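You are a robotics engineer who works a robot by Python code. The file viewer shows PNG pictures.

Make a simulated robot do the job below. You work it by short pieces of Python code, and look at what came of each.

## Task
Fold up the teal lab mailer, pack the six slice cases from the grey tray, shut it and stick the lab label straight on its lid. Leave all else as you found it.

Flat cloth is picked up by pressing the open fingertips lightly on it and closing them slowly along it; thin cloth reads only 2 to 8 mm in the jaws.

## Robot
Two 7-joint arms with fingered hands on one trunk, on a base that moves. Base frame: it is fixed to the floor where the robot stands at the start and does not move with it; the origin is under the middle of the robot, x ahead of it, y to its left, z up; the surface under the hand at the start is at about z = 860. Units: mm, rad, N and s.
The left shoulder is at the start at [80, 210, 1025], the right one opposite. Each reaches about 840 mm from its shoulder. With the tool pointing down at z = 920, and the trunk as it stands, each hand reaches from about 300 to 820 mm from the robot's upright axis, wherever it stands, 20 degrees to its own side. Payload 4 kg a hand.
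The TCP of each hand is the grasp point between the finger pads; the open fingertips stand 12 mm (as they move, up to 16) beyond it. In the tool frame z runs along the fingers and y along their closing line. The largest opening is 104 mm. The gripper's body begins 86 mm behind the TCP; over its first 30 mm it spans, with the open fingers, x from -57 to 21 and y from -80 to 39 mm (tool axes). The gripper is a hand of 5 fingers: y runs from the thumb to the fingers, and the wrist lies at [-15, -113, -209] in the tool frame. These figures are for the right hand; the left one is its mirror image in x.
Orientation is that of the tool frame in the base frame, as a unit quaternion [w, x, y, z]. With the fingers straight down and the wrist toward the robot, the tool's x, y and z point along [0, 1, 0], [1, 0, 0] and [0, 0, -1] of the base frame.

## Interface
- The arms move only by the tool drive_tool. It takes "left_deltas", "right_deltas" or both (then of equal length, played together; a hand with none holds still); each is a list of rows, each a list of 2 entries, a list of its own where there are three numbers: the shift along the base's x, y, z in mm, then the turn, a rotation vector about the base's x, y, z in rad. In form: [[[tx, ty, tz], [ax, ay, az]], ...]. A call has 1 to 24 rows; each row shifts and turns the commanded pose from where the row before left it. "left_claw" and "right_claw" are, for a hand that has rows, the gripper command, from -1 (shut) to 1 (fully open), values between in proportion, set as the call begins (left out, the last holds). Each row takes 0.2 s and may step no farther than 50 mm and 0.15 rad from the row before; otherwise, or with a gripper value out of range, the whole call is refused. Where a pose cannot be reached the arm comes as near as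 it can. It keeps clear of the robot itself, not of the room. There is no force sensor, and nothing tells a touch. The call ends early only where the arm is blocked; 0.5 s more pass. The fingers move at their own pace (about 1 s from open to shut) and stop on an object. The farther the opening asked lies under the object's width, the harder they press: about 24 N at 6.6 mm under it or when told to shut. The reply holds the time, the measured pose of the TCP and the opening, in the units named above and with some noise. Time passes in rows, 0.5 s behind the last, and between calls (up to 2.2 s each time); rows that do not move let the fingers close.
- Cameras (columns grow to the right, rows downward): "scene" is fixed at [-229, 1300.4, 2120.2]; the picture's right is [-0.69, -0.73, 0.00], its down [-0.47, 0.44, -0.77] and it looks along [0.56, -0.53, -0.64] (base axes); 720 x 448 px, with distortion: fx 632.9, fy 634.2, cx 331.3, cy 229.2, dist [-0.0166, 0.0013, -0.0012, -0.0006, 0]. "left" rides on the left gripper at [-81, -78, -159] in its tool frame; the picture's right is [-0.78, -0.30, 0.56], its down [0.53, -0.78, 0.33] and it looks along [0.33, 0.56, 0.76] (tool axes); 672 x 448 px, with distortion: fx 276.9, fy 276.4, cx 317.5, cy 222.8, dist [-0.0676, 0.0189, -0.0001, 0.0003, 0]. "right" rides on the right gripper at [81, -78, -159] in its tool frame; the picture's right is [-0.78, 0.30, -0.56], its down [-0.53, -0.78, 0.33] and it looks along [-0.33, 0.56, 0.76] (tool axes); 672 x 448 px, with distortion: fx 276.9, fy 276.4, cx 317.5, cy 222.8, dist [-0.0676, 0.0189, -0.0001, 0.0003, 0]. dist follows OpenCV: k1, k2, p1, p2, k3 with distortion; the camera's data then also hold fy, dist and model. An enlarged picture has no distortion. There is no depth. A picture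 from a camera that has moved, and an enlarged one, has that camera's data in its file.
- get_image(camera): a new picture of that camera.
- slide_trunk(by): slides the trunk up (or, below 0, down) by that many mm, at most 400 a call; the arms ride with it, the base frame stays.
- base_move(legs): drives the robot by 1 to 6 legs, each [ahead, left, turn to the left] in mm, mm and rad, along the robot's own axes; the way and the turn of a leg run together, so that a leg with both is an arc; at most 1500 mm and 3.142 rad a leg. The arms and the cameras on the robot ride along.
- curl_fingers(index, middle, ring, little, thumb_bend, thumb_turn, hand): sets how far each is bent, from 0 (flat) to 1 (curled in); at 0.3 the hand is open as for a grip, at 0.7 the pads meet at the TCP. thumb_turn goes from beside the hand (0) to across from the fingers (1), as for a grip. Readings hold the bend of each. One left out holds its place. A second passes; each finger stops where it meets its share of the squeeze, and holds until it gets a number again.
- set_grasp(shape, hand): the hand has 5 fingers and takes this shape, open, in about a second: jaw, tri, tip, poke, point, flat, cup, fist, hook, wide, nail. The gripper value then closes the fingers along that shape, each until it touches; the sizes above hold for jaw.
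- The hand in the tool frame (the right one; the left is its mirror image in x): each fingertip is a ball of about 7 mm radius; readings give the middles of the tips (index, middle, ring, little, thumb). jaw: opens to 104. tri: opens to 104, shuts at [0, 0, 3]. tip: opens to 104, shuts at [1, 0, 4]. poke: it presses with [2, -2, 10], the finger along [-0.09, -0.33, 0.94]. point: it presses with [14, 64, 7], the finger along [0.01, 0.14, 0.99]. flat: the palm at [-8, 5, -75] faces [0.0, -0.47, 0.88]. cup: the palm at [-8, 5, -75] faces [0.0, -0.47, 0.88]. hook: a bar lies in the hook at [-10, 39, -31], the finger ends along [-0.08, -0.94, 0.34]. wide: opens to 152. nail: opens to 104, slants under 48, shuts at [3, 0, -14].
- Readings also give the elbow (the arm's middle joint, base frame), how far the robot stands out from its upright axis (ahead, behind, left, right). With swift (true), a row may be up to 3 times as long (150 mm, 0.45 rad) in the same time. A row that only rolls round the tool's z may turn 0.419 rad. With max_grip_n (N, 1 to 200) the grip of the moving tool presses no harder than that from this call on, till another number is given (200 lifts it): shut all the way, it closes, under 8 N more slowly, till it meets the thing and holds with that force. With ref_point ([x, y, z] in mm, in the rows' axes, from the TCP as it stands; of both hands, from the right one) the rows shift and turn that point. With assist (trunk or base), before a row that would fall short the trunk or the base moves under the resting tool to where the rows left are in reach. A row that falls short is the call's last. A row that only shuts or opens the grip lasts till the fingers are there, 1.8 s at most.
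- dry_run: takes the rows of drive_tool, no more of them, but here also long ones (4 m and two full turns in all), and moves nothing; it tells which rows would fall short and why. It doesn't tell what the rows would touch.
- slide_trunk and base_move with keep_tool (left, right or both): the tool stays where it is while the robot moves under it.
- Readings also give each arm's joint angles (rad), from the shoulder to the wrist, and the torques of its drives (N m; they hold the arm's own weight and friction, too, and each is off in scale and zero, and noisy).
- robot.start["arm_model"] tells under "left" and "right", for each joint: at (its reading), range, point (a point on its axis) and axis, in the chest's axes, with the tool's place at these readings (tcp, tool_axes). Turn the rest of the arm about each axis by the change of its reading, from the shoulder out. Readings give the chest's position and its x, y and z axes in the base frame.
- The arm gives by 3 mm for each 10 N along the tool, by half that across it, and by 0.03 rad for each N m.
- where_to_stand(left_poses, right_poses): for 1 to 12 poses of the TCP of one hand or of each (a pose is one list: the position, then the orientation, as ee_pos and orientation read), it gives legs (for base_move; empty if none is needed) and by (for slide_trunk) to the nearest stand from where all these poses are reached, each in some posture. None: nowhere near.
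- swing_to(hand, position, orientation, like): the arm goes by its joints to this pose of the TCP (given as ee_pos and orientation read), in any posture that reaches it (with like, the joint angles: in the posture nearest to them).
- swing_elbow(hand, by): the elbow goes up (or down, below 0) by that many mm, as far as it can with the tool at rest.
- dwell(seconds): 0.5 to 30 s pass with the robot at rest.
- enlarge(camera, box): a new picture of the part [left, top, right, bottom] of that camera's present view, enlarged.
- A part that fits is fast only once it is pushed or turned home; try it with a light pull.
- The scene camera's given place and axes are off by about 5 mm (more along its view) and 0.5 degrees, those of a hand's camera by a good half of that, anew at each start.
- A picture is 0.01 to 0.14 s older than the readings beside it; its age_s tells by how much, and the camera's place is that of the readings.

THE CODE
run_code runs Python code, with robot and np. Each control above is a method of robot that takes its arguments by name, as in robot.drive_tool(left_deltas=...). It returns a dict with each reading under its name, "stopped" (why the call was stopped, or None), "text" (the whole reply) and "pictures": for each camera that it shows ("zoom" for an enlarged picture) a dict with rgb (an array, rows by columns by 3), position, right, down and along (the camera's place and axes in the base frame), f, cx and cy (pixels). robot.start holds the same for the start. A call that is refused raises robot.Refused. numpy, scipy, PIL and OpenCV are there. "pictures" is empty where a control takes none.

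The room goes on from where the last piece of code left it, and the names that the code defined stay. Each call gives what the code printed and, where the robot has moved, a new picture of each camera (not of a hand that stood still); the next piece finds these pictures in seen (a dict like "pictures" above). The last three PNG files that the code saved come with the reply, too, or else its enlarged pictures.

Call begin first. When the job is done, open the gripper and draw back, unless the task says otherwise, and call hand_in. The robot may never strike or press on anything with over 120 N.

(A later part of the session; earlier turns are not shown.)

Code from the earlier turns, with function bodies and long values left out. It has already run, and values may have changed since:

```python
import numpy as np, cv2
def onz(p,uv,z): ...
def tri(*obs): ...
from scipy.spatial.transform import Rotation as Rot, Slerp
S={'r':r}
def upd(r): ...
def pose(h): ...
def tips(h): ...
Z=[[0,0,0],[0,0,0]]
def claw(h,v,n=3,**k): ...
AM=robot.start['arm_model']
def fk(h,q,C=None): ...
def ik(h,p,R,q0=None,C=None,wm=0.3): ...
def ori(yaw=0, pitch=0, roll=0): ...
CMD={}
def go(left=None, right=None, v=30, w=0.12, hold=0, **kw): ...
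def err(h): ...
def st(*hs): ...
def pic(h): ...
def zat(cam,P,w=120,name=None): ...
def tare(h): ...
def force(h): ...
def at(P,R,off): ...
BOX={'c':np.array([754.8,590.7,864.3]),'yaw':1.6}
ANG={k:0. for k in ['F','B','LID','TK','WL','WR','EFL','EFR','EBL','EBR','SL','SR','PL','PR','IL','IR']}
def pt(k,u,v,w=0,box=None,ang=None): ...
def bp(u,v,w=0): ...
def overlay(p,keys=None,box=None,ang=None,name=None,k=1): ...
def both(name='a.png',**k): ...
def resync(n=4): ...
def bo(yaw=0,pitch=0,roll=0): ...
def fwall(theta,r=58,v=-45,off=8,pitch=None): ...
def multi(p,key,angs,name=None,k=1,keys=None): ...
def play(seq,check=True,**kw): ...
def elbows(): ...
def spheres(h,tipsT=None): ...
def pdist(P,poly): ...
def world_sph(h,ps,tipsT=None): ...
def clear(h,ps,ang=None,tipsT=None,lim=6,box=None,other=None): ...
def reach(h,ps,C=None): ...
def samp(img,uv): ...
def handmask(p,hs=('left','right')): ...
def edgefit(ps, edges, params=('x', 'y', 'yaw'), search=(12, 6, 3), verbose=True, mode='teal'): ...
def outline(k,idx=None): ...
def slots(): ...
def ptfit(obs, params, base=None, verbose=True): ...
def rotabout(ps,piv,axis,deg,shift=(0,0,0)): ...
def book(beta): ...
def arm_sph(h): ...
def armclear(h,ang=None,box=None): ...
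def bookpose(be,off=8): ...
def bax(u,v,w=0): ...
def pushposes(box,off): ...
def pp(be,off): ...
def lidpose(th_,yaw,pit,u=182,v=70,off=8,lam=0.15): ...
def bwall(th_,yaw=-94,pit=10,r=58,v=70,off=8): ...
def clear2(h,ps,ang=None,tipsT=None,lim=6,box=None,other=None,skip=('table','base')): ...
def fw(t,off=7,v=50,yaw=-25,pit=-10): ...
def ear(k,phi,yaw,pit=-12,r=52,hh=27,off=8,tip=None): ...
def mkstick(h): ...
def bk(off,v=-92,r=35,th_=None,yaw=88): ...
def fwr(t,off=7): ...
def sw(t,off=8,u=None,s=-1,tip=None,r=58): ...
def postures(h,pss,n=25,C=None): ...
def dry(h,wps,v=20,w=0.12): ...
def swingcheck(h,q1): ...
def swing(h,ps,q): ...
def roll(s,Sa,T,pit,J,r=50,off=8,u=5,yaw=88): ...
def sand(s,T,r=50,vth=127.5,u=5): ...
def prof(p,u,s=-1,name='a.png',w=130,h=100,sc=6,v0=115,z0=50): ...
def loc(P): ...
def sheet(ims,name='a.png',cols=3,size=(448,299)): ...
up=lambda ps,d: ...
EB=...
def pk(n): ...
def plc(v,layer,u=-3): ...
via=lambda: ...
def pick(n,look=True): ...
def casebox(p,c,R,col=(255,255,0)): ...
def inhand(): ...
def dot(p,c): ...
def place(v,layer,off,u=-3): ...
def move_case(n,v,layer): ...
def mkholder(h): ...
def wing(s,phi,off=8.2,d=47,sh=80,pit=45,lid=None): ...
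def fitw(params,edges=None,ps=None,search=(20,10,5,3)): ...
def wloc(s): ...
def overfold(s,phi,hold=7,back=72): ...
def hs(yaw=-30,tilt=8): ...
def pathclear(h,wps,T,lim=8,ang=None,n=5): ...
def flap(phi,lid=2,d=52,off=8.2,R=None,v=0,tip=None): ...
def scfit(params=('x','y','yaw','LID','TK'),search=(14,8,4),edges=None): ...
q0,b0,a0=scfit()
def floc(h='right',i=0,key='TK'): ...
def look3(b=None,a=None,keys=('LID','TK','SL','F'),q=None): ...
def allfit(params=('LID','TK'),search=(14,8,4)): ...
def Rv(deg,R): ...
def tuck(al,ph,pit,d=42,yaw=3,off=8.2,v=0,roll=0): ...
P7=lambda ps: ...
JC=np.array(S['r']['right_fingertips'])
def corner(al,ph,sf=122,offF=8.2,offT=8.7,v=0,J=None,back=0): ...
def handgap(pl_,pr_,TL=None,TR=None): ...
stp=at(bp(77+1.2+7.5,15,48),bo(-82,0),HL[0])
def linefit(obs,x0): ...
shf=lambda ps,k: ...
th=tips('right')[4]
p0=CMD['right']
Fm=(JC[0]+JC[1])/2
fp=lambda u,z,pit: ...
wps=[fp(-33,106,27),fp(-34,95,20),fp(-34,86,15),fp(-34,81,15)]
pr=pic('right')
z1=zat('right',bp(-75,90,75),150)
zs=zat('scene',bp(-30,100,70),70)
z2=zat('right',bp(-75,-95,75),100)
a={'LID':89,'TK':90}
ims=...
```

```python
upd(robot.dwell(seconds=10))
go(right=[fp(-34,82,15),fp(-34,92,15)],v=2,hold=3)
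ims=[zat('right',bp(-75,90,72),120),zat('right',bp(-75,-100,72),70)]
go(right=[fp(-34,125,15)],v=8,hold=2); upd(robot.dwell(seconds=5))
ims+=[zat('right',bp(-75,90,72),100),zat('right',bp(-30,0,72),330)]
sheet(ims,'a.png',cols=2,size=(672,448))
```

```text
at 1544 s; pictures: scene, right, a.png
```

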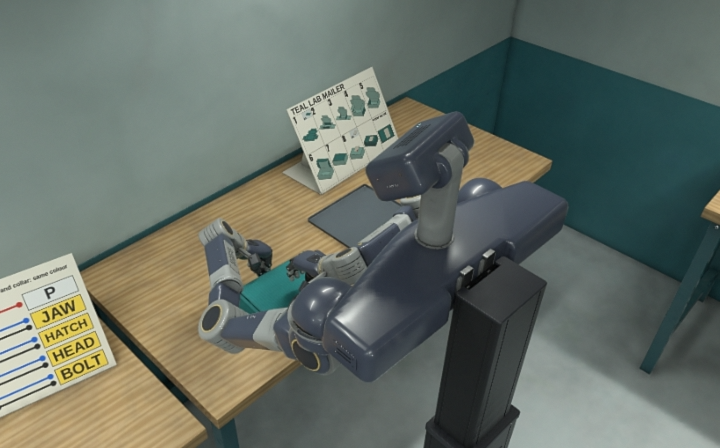

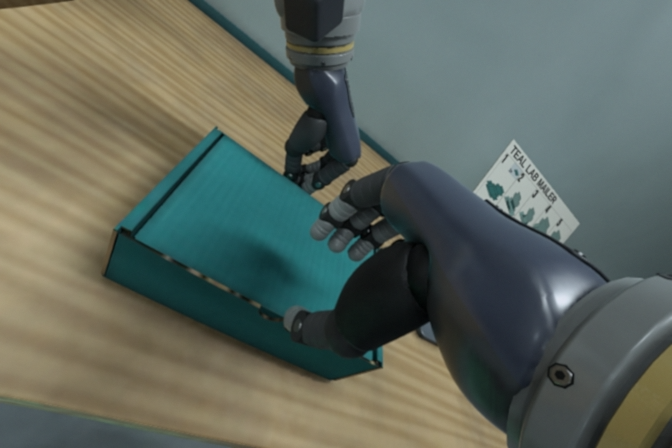

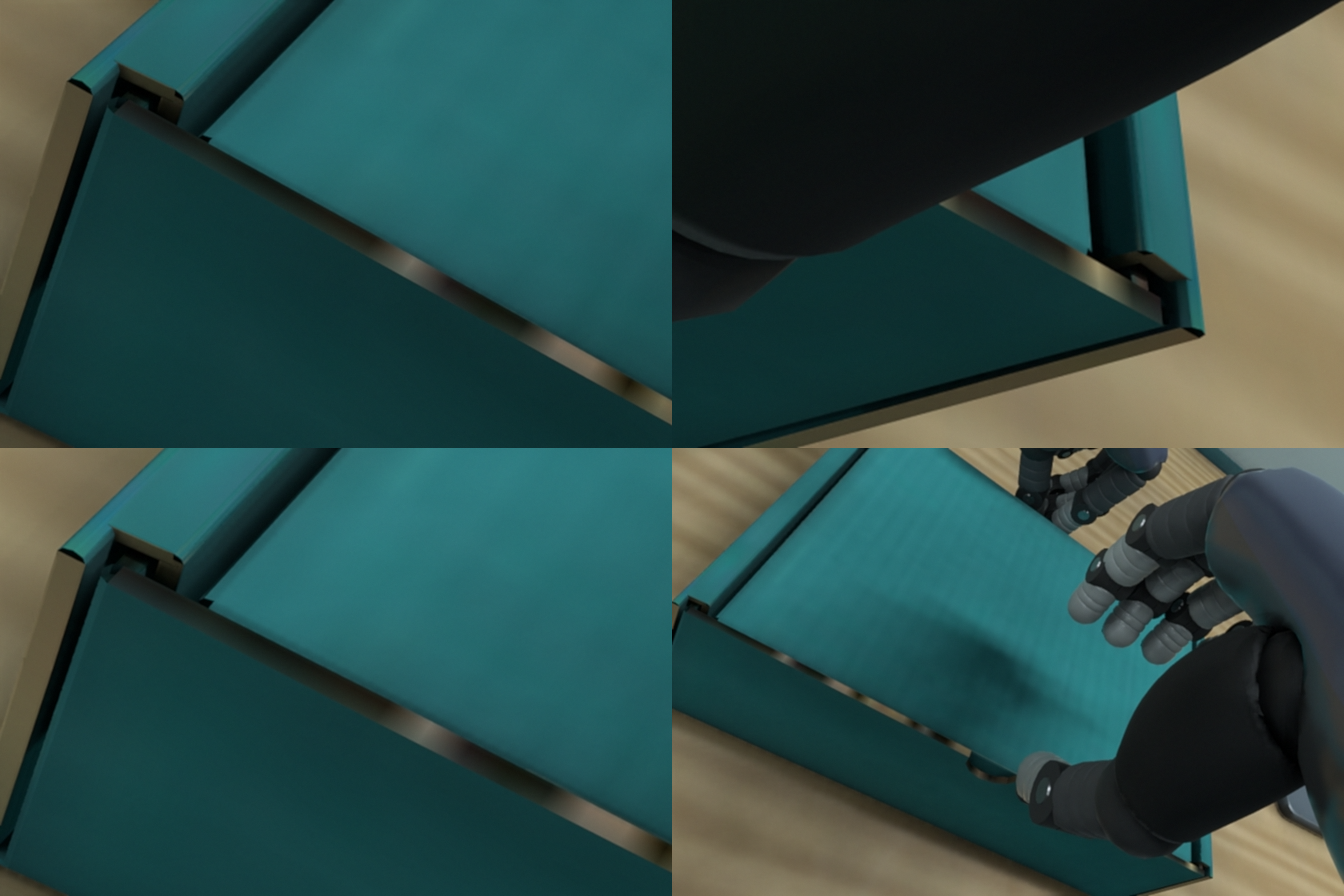

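```python
ANG.update(LID=91.2,TK=89,WL=89,WR=90)
go(left=[(stp[0]+bax(15,0,0),stp[1]),(stp[0]+bax(25,20,70),stp[1]),(bp(60,200,180),bo(-70,0)),(bp(-60,230,210),bo(-40,0))],v=16)
go(right=[(bp(-50,-100,200),bo(20,5)),(bp(-60,-200,220),bo(20,0))],v=20,hold=2)
EL=[('LID',(148,-107.7),(148,107.7))]
b,a=edgefit([pic('left'),pic('right'),pic('scene')],EB,search=(6,4,3)); BOX.update(b)
both('b.png',keys=['LID','F','SL','SR'])
r=upd(robot.base_move(legs=[[-40,-620,0]])); print(r['stopped'],r['robot x, y, heading']); resync(2); st(); elbows()
L1=zat('right',[890,-230,940],200,'a.png'); LS=zat('scene',[890,-230,930],90,'c.png')
```

```text
fit [117, 113, 60] med 0.50 [725.  566.8 863.5] -2.75 {}
None [171.3, -21.7, -0.009]
left pos [ 626.3  176.7 1076.2] err [-0.6  0.3  0.4] [ 0.1 -0.  -0. ] w 0.1 q [ 1.1  1.  -1.   2.   1.2 -1.6 -0.1]
right pos [ 607.6 -252.8 1083.6] err [ 0.1 -0.8 -0.8] [ 0. -0. -0.] w 48.9 q [ 1.3  1.5 -1.4  2.1  1.2 -1.2  0.5]
elbows [362.0, 402.3, 1094.5] [309.9, -525.8, 1244.8]
at 1560 s; pictures: scene, right, left, b.png, a.png, c.png
```

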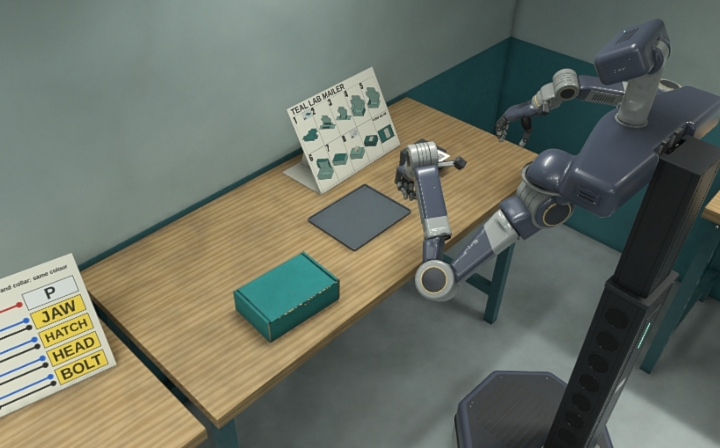

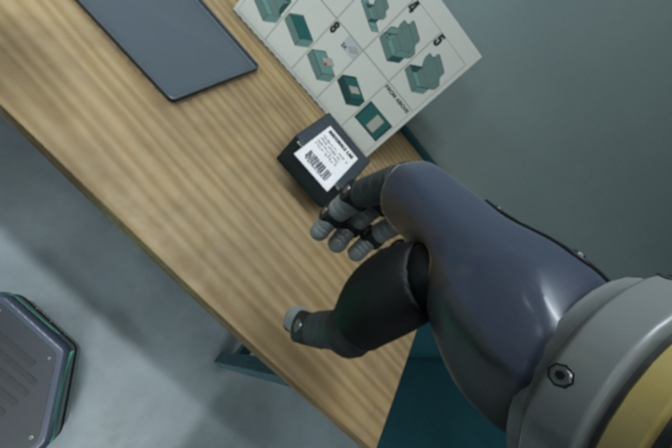

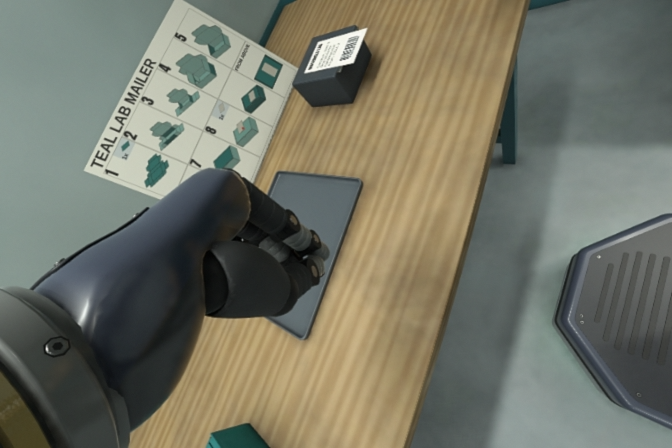

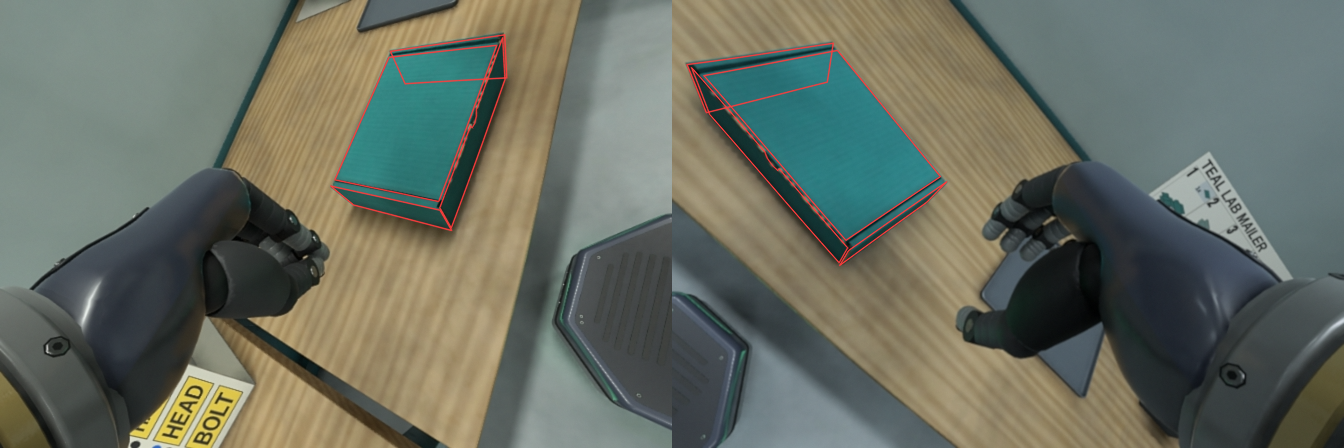

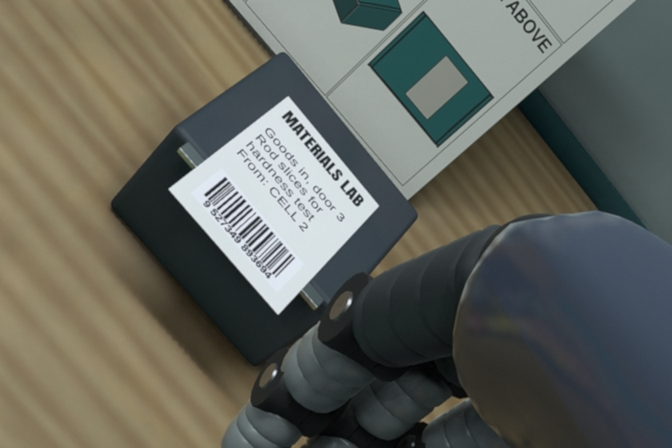

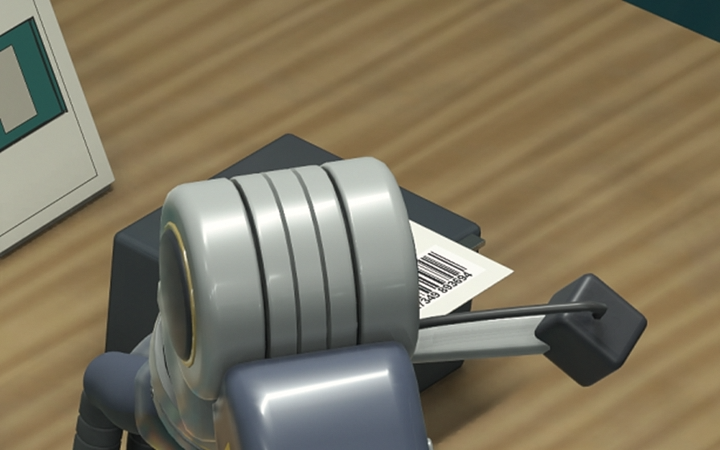

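```python
wl=[(np.array([760,10,1010.]),ori(-75,15))]; dry('left',wl)
go(left=wl,right=[(np.array([700,-300,1060.]),ori(20,0))],v=20,hold=2)
L1=zat('right',[880,-200,940],140,'a.png'); L2=zat('left',[880,-200,930],140,'b.png')
K1=zat('right',[1060,-130,930],170); K2=zat('left',[1060,-130,930],170)
sheet([K1,K2],'c.png',cols=2,size=(672,448))
```

```text
every row is in reach
at 1563 s; pictures: scene, right, left, a.png, b.png, c.png
```

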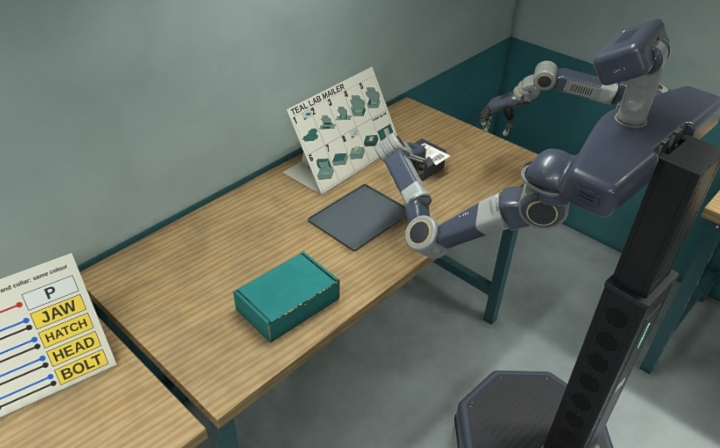

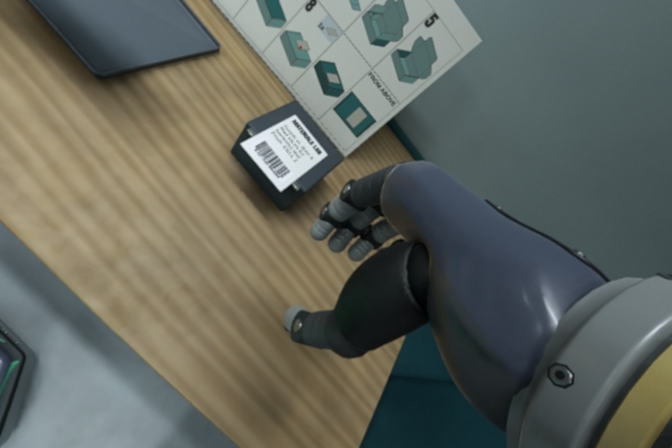

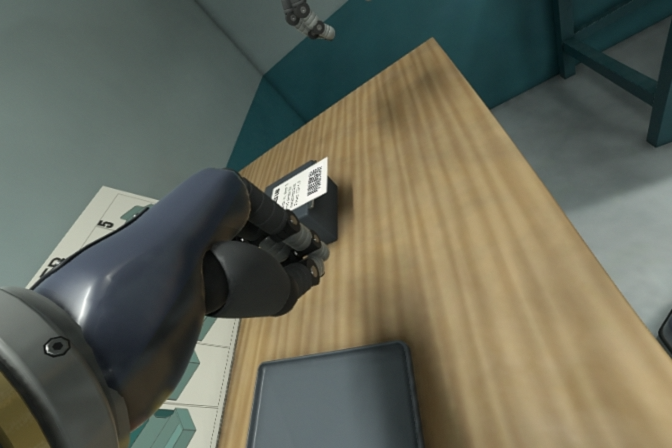

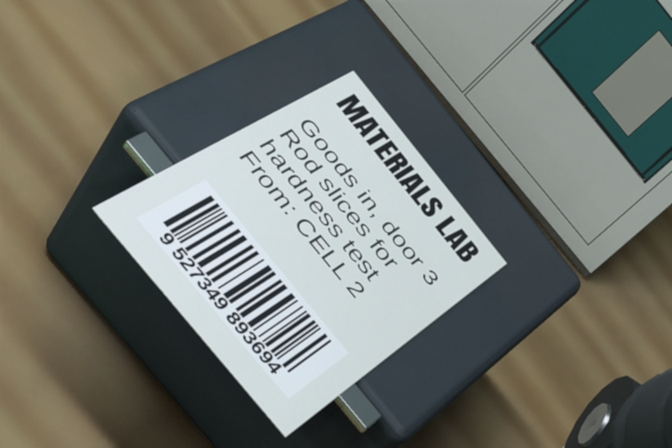

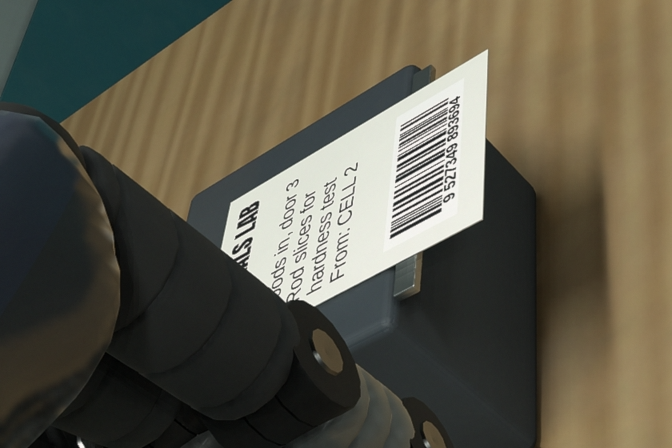

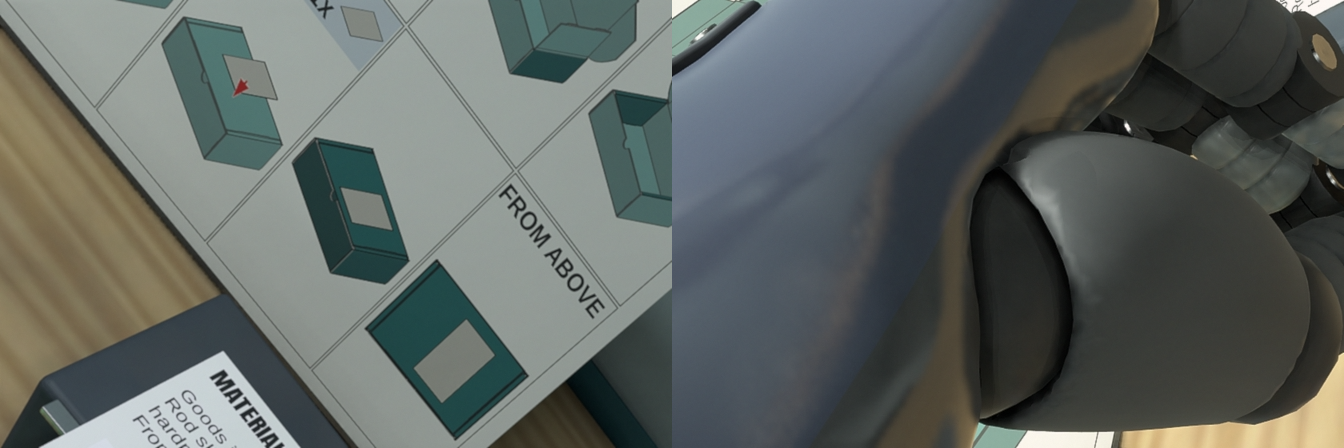

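```python
H=cv2.getPerspectiveTransform(np.float32([(437,260),(527,376),(456,438),(366,329)]),np.float32([(119.7,79),(-119.7,79),(-119.7,-79),(119.7,-79)]))
print(cv2.perspectiveTransform(np.float32([[(467,319),(495,356),(441,403),(414,368)]]),H))
NL=tri((L1,(93,207)),(L2,(483,219))); NR=tri((L1,(285,437)),(L2,(488,49))); FR=tri((L1,(508,264)),(L2,(231,202)))
print(NL,NR,FR)
FL=onz(L1,(354,70),FR[0][2]); print(FL)
print('bar',tri((L1,(124,144)),(L2,(420,292))),tri((L1,(362,431)),(L2,(434,68))))
print('printer top near-left',tri((L1,(126,106)),(L2,(392,325))),'far right',tri((L1,(578,280)),(L2,(190,200))),'near right',tri((L1,(395,440)),(L2,(414,66))))
Kz=zat('right',onz(K1,(447,352),900),70,'a.png')
```

```text
[[[ 18.2  59.2]
  [-58.3  58. ]
  [-56.5 -60.7]
  [ 18.4 -58.5]]]
(array([ 815.8, -161.2,  937.3]), [1.4, 1.4]) (array([ 817.2, -238. ,  936.9]), [1.1, 1.1]) (array([ 932.7, -237. ,  937. ]), [1.3, 1.3])
[ 933.5 -159.2  937. ]
bar (array([ 840.3, -148.8,  933.9]), [1.5, 1.5]) (array([ 842. , -249.5,  934.2]), [1.1, 1.1])
printer top near-left (array([ 848.9, -140. ,  934.7]), [1.4, 1.4]) far right (array([ 959.6, -255.2,  935.2]), [0.6, 0.6]) near right (array([ 850.9, -257.4,  933.7]), [0.4, 0.4])
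at 1563 s; pictures: a.png
```

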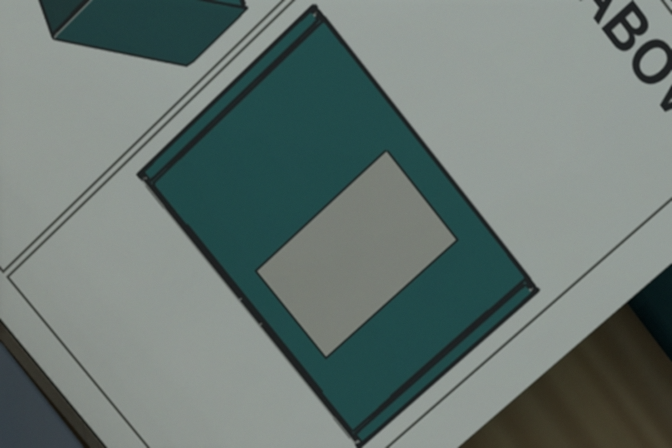

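```python
H=cv2.getPerspectiveTransform(np.float32([(315,5),(539,290),(360,446),(137,174)]),np.float32([(119.7,79),(-119.7,79),(-119.7,-79),(119.7,-79)]))
c_=cv2.perspectiveTransform(np.float32([[(387,151),(457,239),(326,357),(257,271),(240,298),(262,324)]]),H)[0]; print(c_,c_[:4].mean(0))
print(AM['right']['range'])
def sup(yaw=0,tilt=0,roll=0):
    R0=Rot.from_matrix(np.array([[0,-1,0],[0,0,-1],[1,0,0.]]).T)
    return Rot.from_euler('z',yaw,degrees=True)*Rot.from_euler('y',tilt,degrees=True)*Rot.from_euler('x',roll,degrees=True)*R0
for yw in (0,20,-20):
    print('yaw',yw); out=postures('right',[(np.array([740,-199,945.]),sup(yw)),(np.array([825,-199,937.]),sup(yw)),(np.array([760,-199,1020.]),sup(yw,15))],n=40)
st('right')
```

```text
[[ 18.   57.5]
 [-57.   57.7]
 [-57.6 -58.6]
 [ 17.5 -58. ]
 [ 11.7 -78.3]
 [-11.5 -77.9]] [-19.8  -0.3]
[[-1.8675, 1.8675], [-1.15192, 2.16421], [-2.56563, 2.56563], [0.03491, 2.56563], [-2.86234, 2.86234], [-2.00713, 2.00713], [-3.00197, 3.00197]]
yaw 0
0.69 [1.1, 0.49, -1.69, 1.74, -0.14, -0.96, -2.31] elbow [ 299.9 -371.3 1012.9] -> [ 449.  -450.4 1202.3]
0.68 [0.98, 0.83, -1.89, 1.74, -0.08, -1.0, -1.9] elbow [ 362.5 -432.5 1078.4] -> [ 449.  -450.4 1202.3]
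0.53 [-1.23, 1.07, 2.04, 1.74, -0.02, -0.73, 1.83] elbow [ 329.2   23.2 1141.4] -> [ 382.6   32.3 1225.8]
0.30 [1.07, 0.18, -1.4, 1.74, -0.18, -0.9, -2.7] elbow [ 259.1 -286.8  980.5] -> [ 449.  -450.4 1202.3]
yaw 20
0.70 [-1.12, 0.73, 1.81, 1.73, 0.18, -1.17, 1.84] elbow [ 325.7  -43.8 1055.5] -> [ 422.6    3.3 1203.7]
0.66 [-1.21, 0.39, 1.59, 1.73, 0.31, -1.08, 2.21] elbow [ 276.3 -121.3  998.9] -> [ 422.6    3.3 1203.7]
0.53 [-1.05, 0.14, 1.23, 1.73, 0.39, -1.0, 2.47] elbow [ 255.3 -193.3  978.7] -> [ 422.6    3.3 1203.7]
0.48 [1.06, 1.14, -2.08, 1.73, 0.1, -0.53, -1.94] elbow [ 372.  -485.3 1160.8] -> [ 420.5 -482.6 1246.3]
0.42 [-0.51, 0.07, 0.61, 1.73, 0.41, -0.96, 2.58] elbow [ 251.  -222.3  976.1] -> [ 422.6    3.3 1203.7]
yaw -20
0.56 [0.34, 0.24, -0.88, 1.61, -0.56, -1.19, -2.17] elbow [ 302.4 -268.4  981.8] -> [ 490.4 -404.2 1202.8]
0.49 [0.59, 0.38, -1.27, 1.61, -0.45, -1.27, -2.02] elbow [ 329.5 -309.6  995.5] -> [ 478.6 -399.1 1164.3]
0.42 [-0.94, 0.19, 0.63, 1.61, 2.44, 1.04, 0.74] elbow [ 269.5 -193.1  979.2] -> [ 348.5   34.8 1182.5]
0.41 [-1.46, 0.56, 1.52, 1.61, 2.28, 0.75, 0.38] elbow [ 252.5  -74.4 1022. ] -> [ 348.5   34.8 1182.5]
0.38 [-0.53, 0.16, 0.15, 1.61, 2.48, 1.09, 0.81] elbow [ 277.7 -216.5  977.4] -> [ 348.5   34.8 1182.5]
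right pos [ 697.5 -301.8 1061.2] err [-2.5 -1.8  1.2] [0.1 0.2 0.1] w 48.9 q [ 1.2  1.4 -1.5  1.7  1.3 -1.1  0.2]
at 1563 s; pictures: none, as the robot has not moved
```

```python
tgt=(np.array([700,-199,1010.]),sup(0.8))
q1,e,m=ik('right',tgt[0],tgt[1],q0=np.array([1.0,0.85,-1.9,1.9,-0.08,-1.0,-1.9])); print(q1,e,m,fk('right',q1)[2][3])
swingcheck('right',q1)
q0=np.array(S['r']['right_joint angles'])
print([handgap(CMD['left'],(lambda f:(f[0],Rot.from_matrix(f[1])))(fk('right',q0+(q1-q0)*t)))[0] for t in np.linspace(0,1,6)])
```

```text
[ 1.   1.  -1.9  2.   0.  -1.2 -1.8] 0.016029016898891888 0.5490604352774837 [ 375.1 -464.6 1126.1]
Traceback (most recent call last):
  File "code191", line 3, in <module>
    swingcheck('right',q1)
    ~~~~~~~~~~^^^^^^^^^^^^
  File "code81", line 5, in swingcheck
    p,R,pts=fk(h,q0+(q1-q0)*t); W,r,_=world_sph(h,(p,Rot.from_matrix(R))); lo.append('(%d,%d,%d|xmax %d zmin %d)'%(*p,(W[:,0]+r).max(),(W[:,2]-r).min()))
                                      ~~~~~~~~~^^^^^^^^^^^^^^^^^^^^^^^^^^
  File "code33", line 34, in world_sph
    C,r,tag=spheres(h,tipsT); return ps[0]+ps[1].apply(C),r,tag
            ~~~~~~~^^^^^^^^^
  File "code33", line 9, in spheres
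    d=T[i]-MCP[i]; D=np.linalg.norm(d); e=d/D; l1=L1[i]; l2=L2[i] if D>62 else L2[i]-6
                                                  ~~^^^
KeyError: 0
at 1563 s; pictures: none, as the robot has not moved
```

```python
L1=[49,54,50,38]; L2=[42,46,43,34]
swingcheck('right',q1)
q0=np.array(S['r']['right_joint angles'])
print([handgap(CMD['left'],(lambda f:(f[0],Rot.from_matrix(f[1])))(fk('right',q0+(q1-q0)*t)))[0] for t in np.linspace(0,1,6)])
```

```text
(696,-303,1061|xmax 760 zmin 1049) (693,-310,1035|xmax 754 zmin 1021) (692,-316,1016|xmax 750 zmin 998) (692,-318,1001|xmax 749 zmin 979) (695,-316,992|xmax 746 zmin 965) (699,-309,987|xmax 741 zmin 956) (703,-297,986|xmax 735 zmin 952) (706,-279,989|xmax 728 zmin 950) (707,-256,994|xmax 723 zmin 949) (705,-229,1001|xmax 717 zmin 948) (700,-198,1010|xmax 711 zmin 951)
[262, 248, 235, 210, 186, 153]
at 1563 s; pictures: none, as the robot has not moved
```

```python
go(left=[(np.array([770,40,1000.]),ori(-75,20))],v=15)
swing('right',tgt,q1)
upd(robot.drive_tool(right_deltas=[Z],max_grip_n=200)); upd(robot.set_grasp(shape='tri',hand='right')); upd(robot.dwell(seconds=1.5)); claw('right',26/52-1,7)
TT=np.array(S['r']['right_fingertips']); print(TT,S['r']['right_bend'])
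pre=(np.array([785,-199,937.]),sup(0.8)); dry('right',[(np.array([750,-199,945.]),sup(0.8)),pre])
W,r,tag=world_sph('right',pre); i=np.argsort(W[:,2]-r)[:3]; print([(tag[k],W[k].round(),r[k]) for k in i])
go(right=[(np.array([750,-199,950.]),sup(0.8)),pre],v=14,hold=2); st('right'); elbows()
A1=zat('right',[830,-199,937],200); A2=zat('left',[815,-199,937],130); A3=zat('scene',[830,-199,937],70)
sheet([A1,A2,A3],'a.png',cols=2,size=(672,448))
```

```text
right pos [ 700.1 -198.7 1010.6] err [0.1 0.3 0.6] [-0.3  0.1  0.3] w 48.9 q [ 1.   1.1 -2.   2.   0.  -1.2 -1.8]
elbows [459.3, 313.0, 1088.9] [381.2, -468.0, 1138.2]
[[  7.3  19.7   4.4]
 [ -9.6  20.9   4.6]
 [-24.2  -7.4 -54.9]
 [-36.6  -8.4 -62.7]
 [  0.4 -21.1   3.4]] [0.6, 0.6, 0.95, 0.96, 0.6, 1.0]
every row is in reach
[('mid1', array([ 751., -190.,  891.]), np.float64(8.0)), ('mid2', array([ 751., -190.,  891.]), np.float64(8.0)), ('mid1', array([ 738., -190.,  896.]), np.float64(8.5))]
right pos [ 785.1 -198.2  935.6] err [ 0.1  0.8 -1.4] [-0.1  0.1  0.1] w 26.1 q [ 0.8  1.  -1.9  1.6  0.  -0.9 -1.8]
elbows [459.3, 313.0, 1088.9] [414.4, -430.2, 1119.1]
at 1574 s; pictures: scene, right, left, a.png
```

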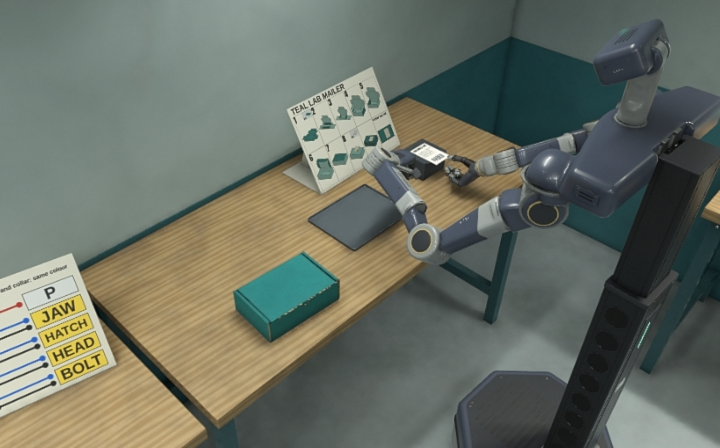

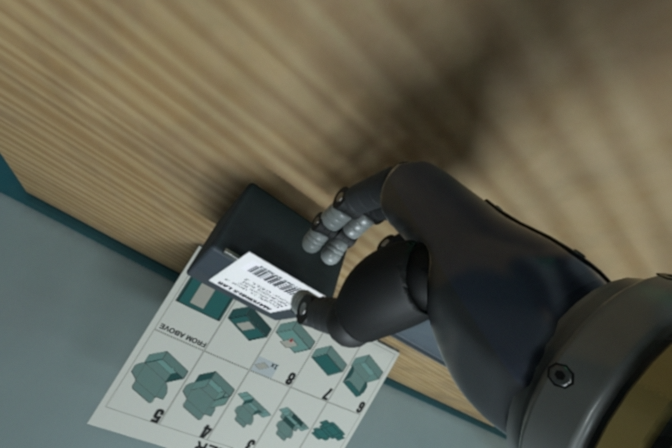

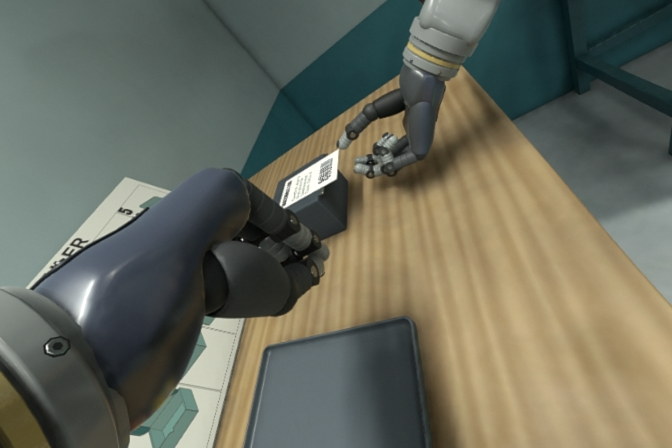

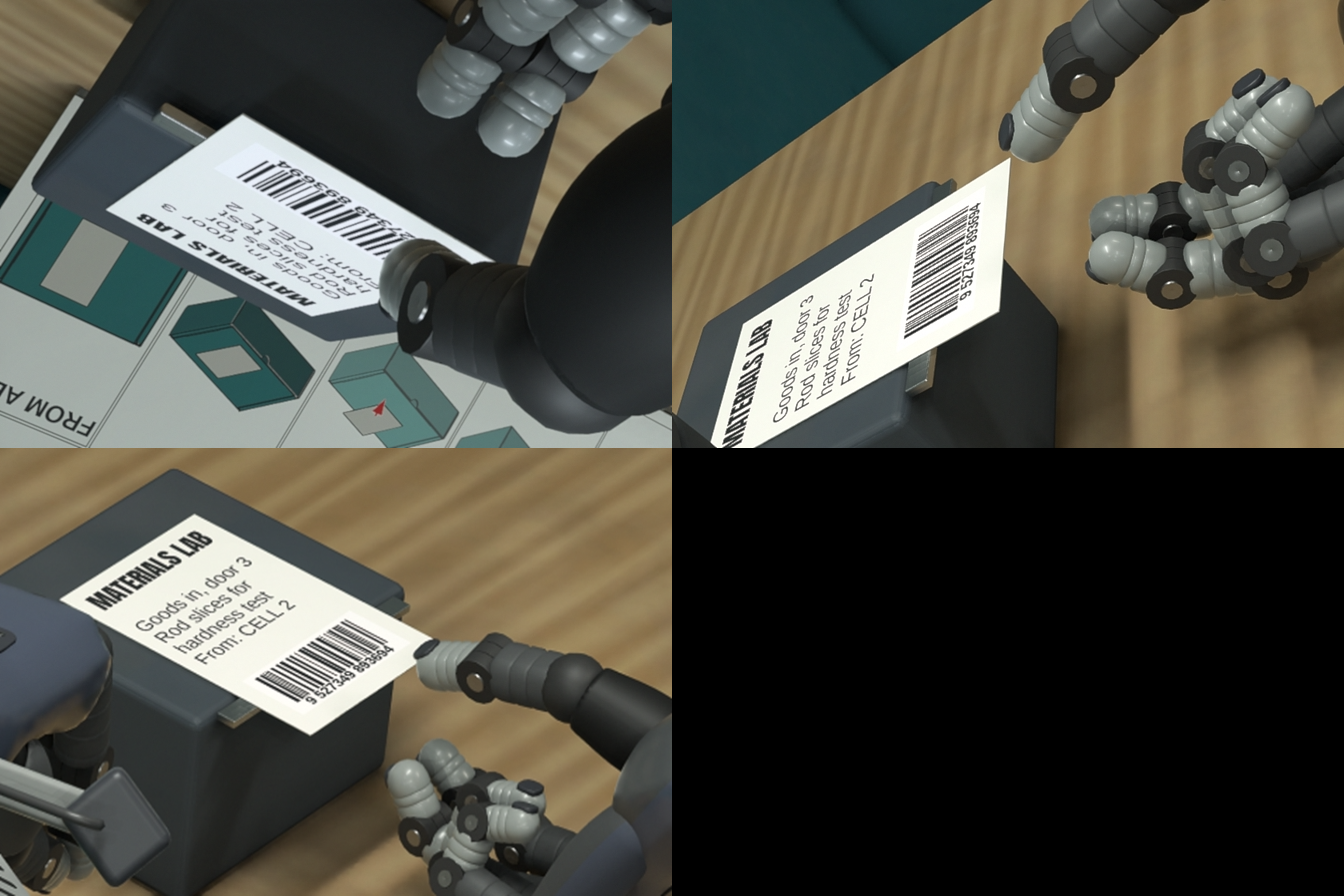

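```python
sc=720/672; s3=lambda u,v:(u*sc,(v-448)*450/448)
NR=tri((A1,(244,114)),(A2,(1010-672,157))); FR=tri((A1,(107,210)),(A2,(742-672,322)),(A3,s3(195,514))); NL=tri((A2,(999-672,312)),(A3,s3(312,735)))
print(NR,FR,NL)
for h_ in (934,935,936,937,938,939):
    a_=onz(A1,(244,114),h_); b_=onz(A1,(107,210),h_); print(h_,a_,b_,np.linalg.norm(a_-b_).round(1))
print(pose('right')[0],CMD['right'][0])
```

```text
(array([ 815.1, -236.3,  935.7]), [2.6, 2.6]) (array([ 929. , -234.8,  937.5]), [3.2, 1.8, 1.9]) (array([ 822. , -174.5,  928.9]), [0.2, 0.2])
934 [ 812.7 -236.   934. ] [ 930.9 -233.3  934. ] 118.2
935 [ 810.4 -236.5  935. ] [ 927.1 -233.8  935. ] 116.7
936 [ 808.1 -237.1  936. ] [ 923.2 -234.4  936. ] 115.2
937 [ 805.8 -237.6  937. ] [ 919.4 -235.   937. ] 113.7
938 [ 803.5 -238.1  938. ] [ 915.6 -235.5  938. ] 112.1
939 [ 801.2 -238.7  939. ] [ 911.8 -236.1  939. ] 110.6
[ 785.1 -198.2  935.6] [ 785. -199.  937.]
at 1574 s; pictures: none, as the robot has not moved
```

```python
claw('right',16/52-1,4)
go(right=[(np.array([805,-198.5,935.]),sup(1.0)),(np.array([822,-198.3,935.]),sup(1.0))],v=5,hold=2)
A1=zat('right',[828,-199,935],150); A2=zat('left',[828,-199,935],70); A3=zat('scene',[830,-199,937],50)
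print(tips('right')[[0,1,4]])
sheet([A1,A2,A3],'a.png',cols=2,size=(672,448))
```

```text
[[ 825.7 -204.9  919.9]
 [ 826.  -187.7  920.2]
 [ 826.  -196.5  950.7]]
at 1578 s; pictures: scene, right, a.png
```

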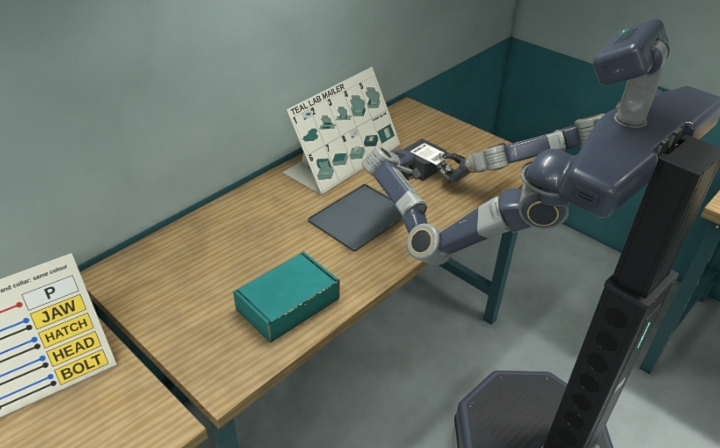

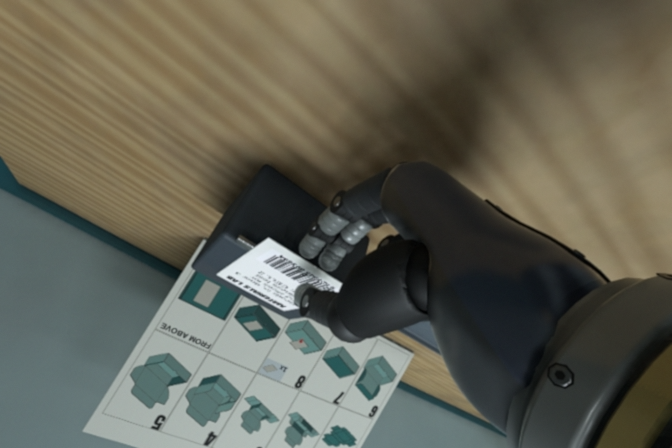

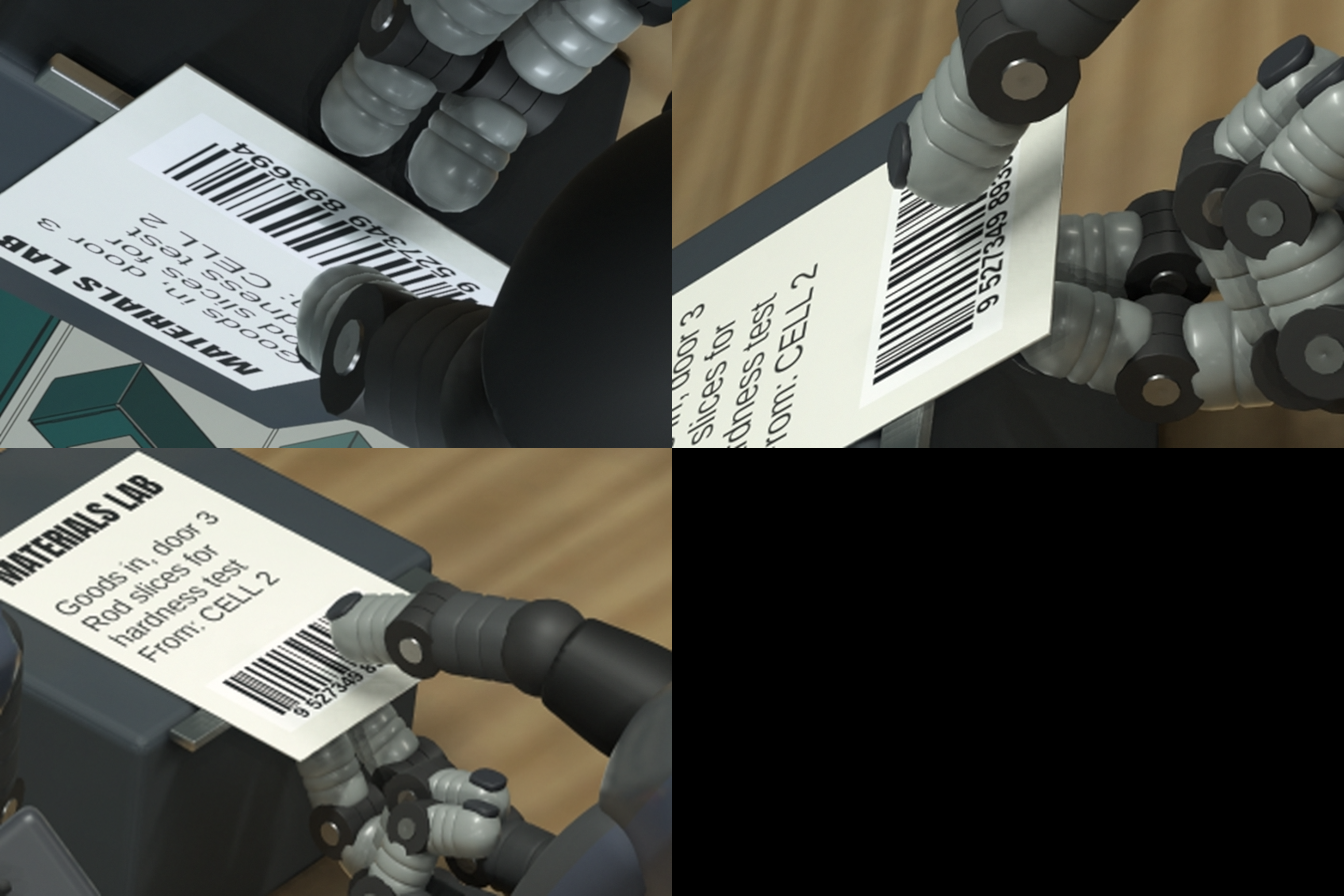

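```python
go(right=[(np.array([825,-198.3,935.]),sup(1.0))],v=3,hold=1)
claw('right',-1,10,max_grip_n=7)
print(S['r']['right_gripper_width'],S['r']['right_fingertips'],err('right'))
A1=zat('right',[828,-199,935],150); A2=zat('left',[860,-199,935],110); A3=zat('scene',[860,-199,937],70)
sheet([A1,A2,A3],'a.png',cols=2,size=(672,448))
```

```text
0.1 [[9.0, 4.4, 3.7], [-9.5, 2.9, 4.2], [-24.9, -6.1, -64.8], [-37.0, -5.9, -69.7], [0.1, -8.4, 3.8]] (array([-0.8,  0.4, -1.4]), array([-0.2,  0.1,  0. ]))
at 1582 s; pictures: scene, right, a.png
```

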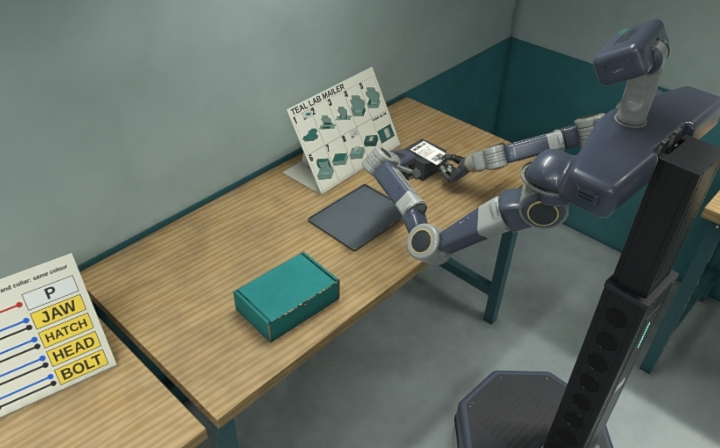

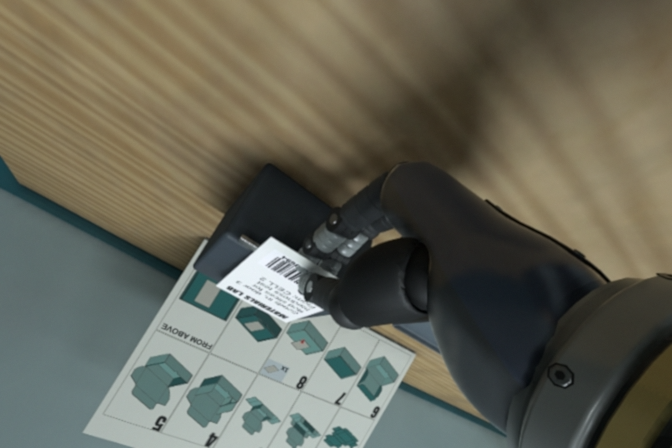

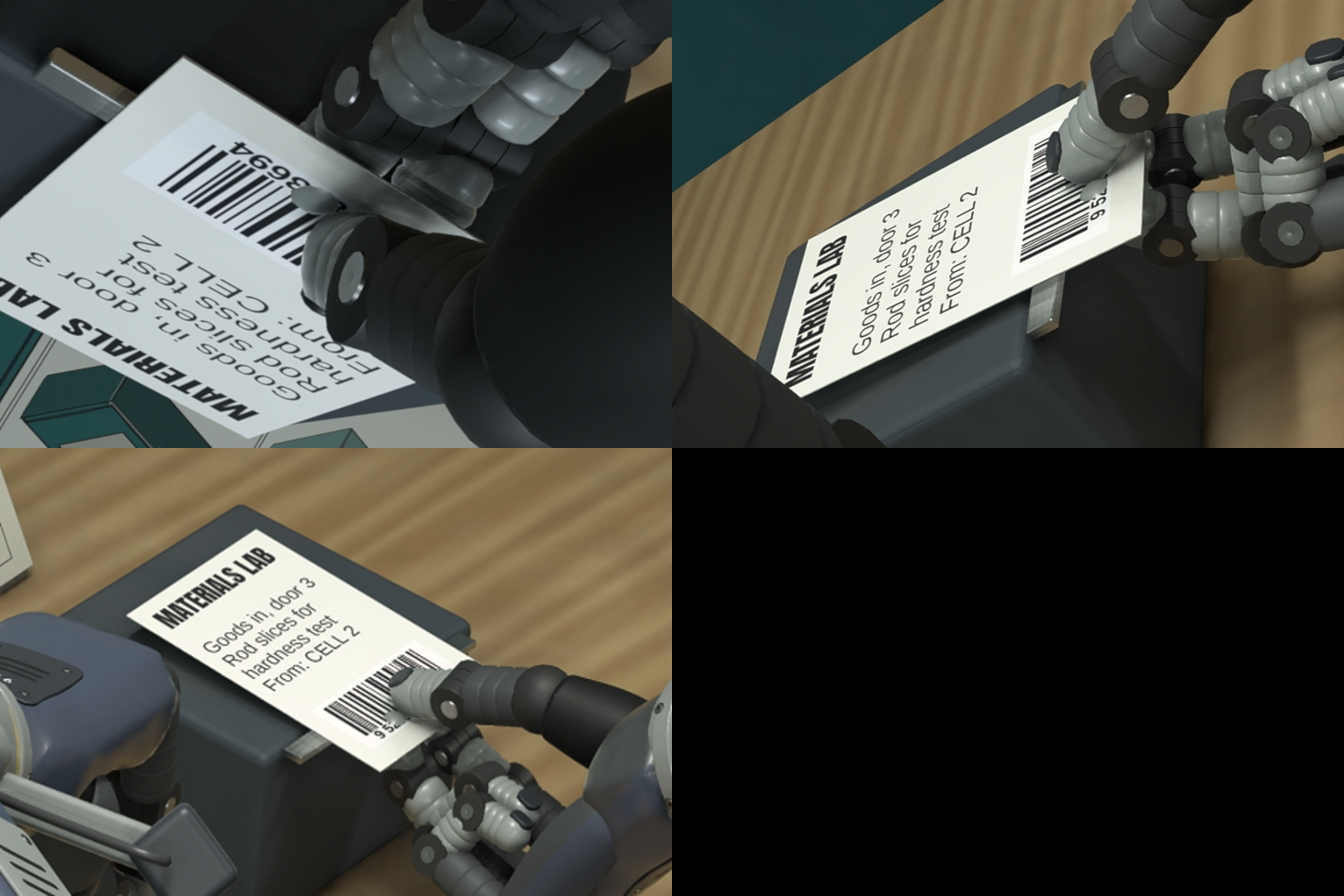

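```python
R_=CMD['right'][1]
go(right=[(np.array([820,-198.3,941.]),R_)],v=2,hold=1); B1_=zat('scene',[860,-199,937],80)
go(right=[(np.array([800,-198.3,955.]),R_),(np.array([750,-198.3,985.]),R_)],v=6,hold=2)
print(S['r']['right_gripper_width'],S['r']['right_fingertips'],err('right'))
A1=zat('right',pose('right')[0]+[50,0,0],180); A2=zat('left',pose('right')[0]+[50,0,0],150); A3=zat('scene',[820,-199,960],90)
sheet([B1_,A1,A2,A3],'a.png',cols=2,size=(672,448))
```

```text
0.1 [[9.0, 4.4, 3.7], [-9.1, 4.2, 4.2], [-24.4, -3.9, -65.4], [-37.0, -5.9, -69.7], [0.9, -7.6, 2.3]] (array([-0.1, -1.6,  0. ]), array([-0.3,  0.2, -0. ]))
at 1586 s; pictures: scene, right, a.png
```

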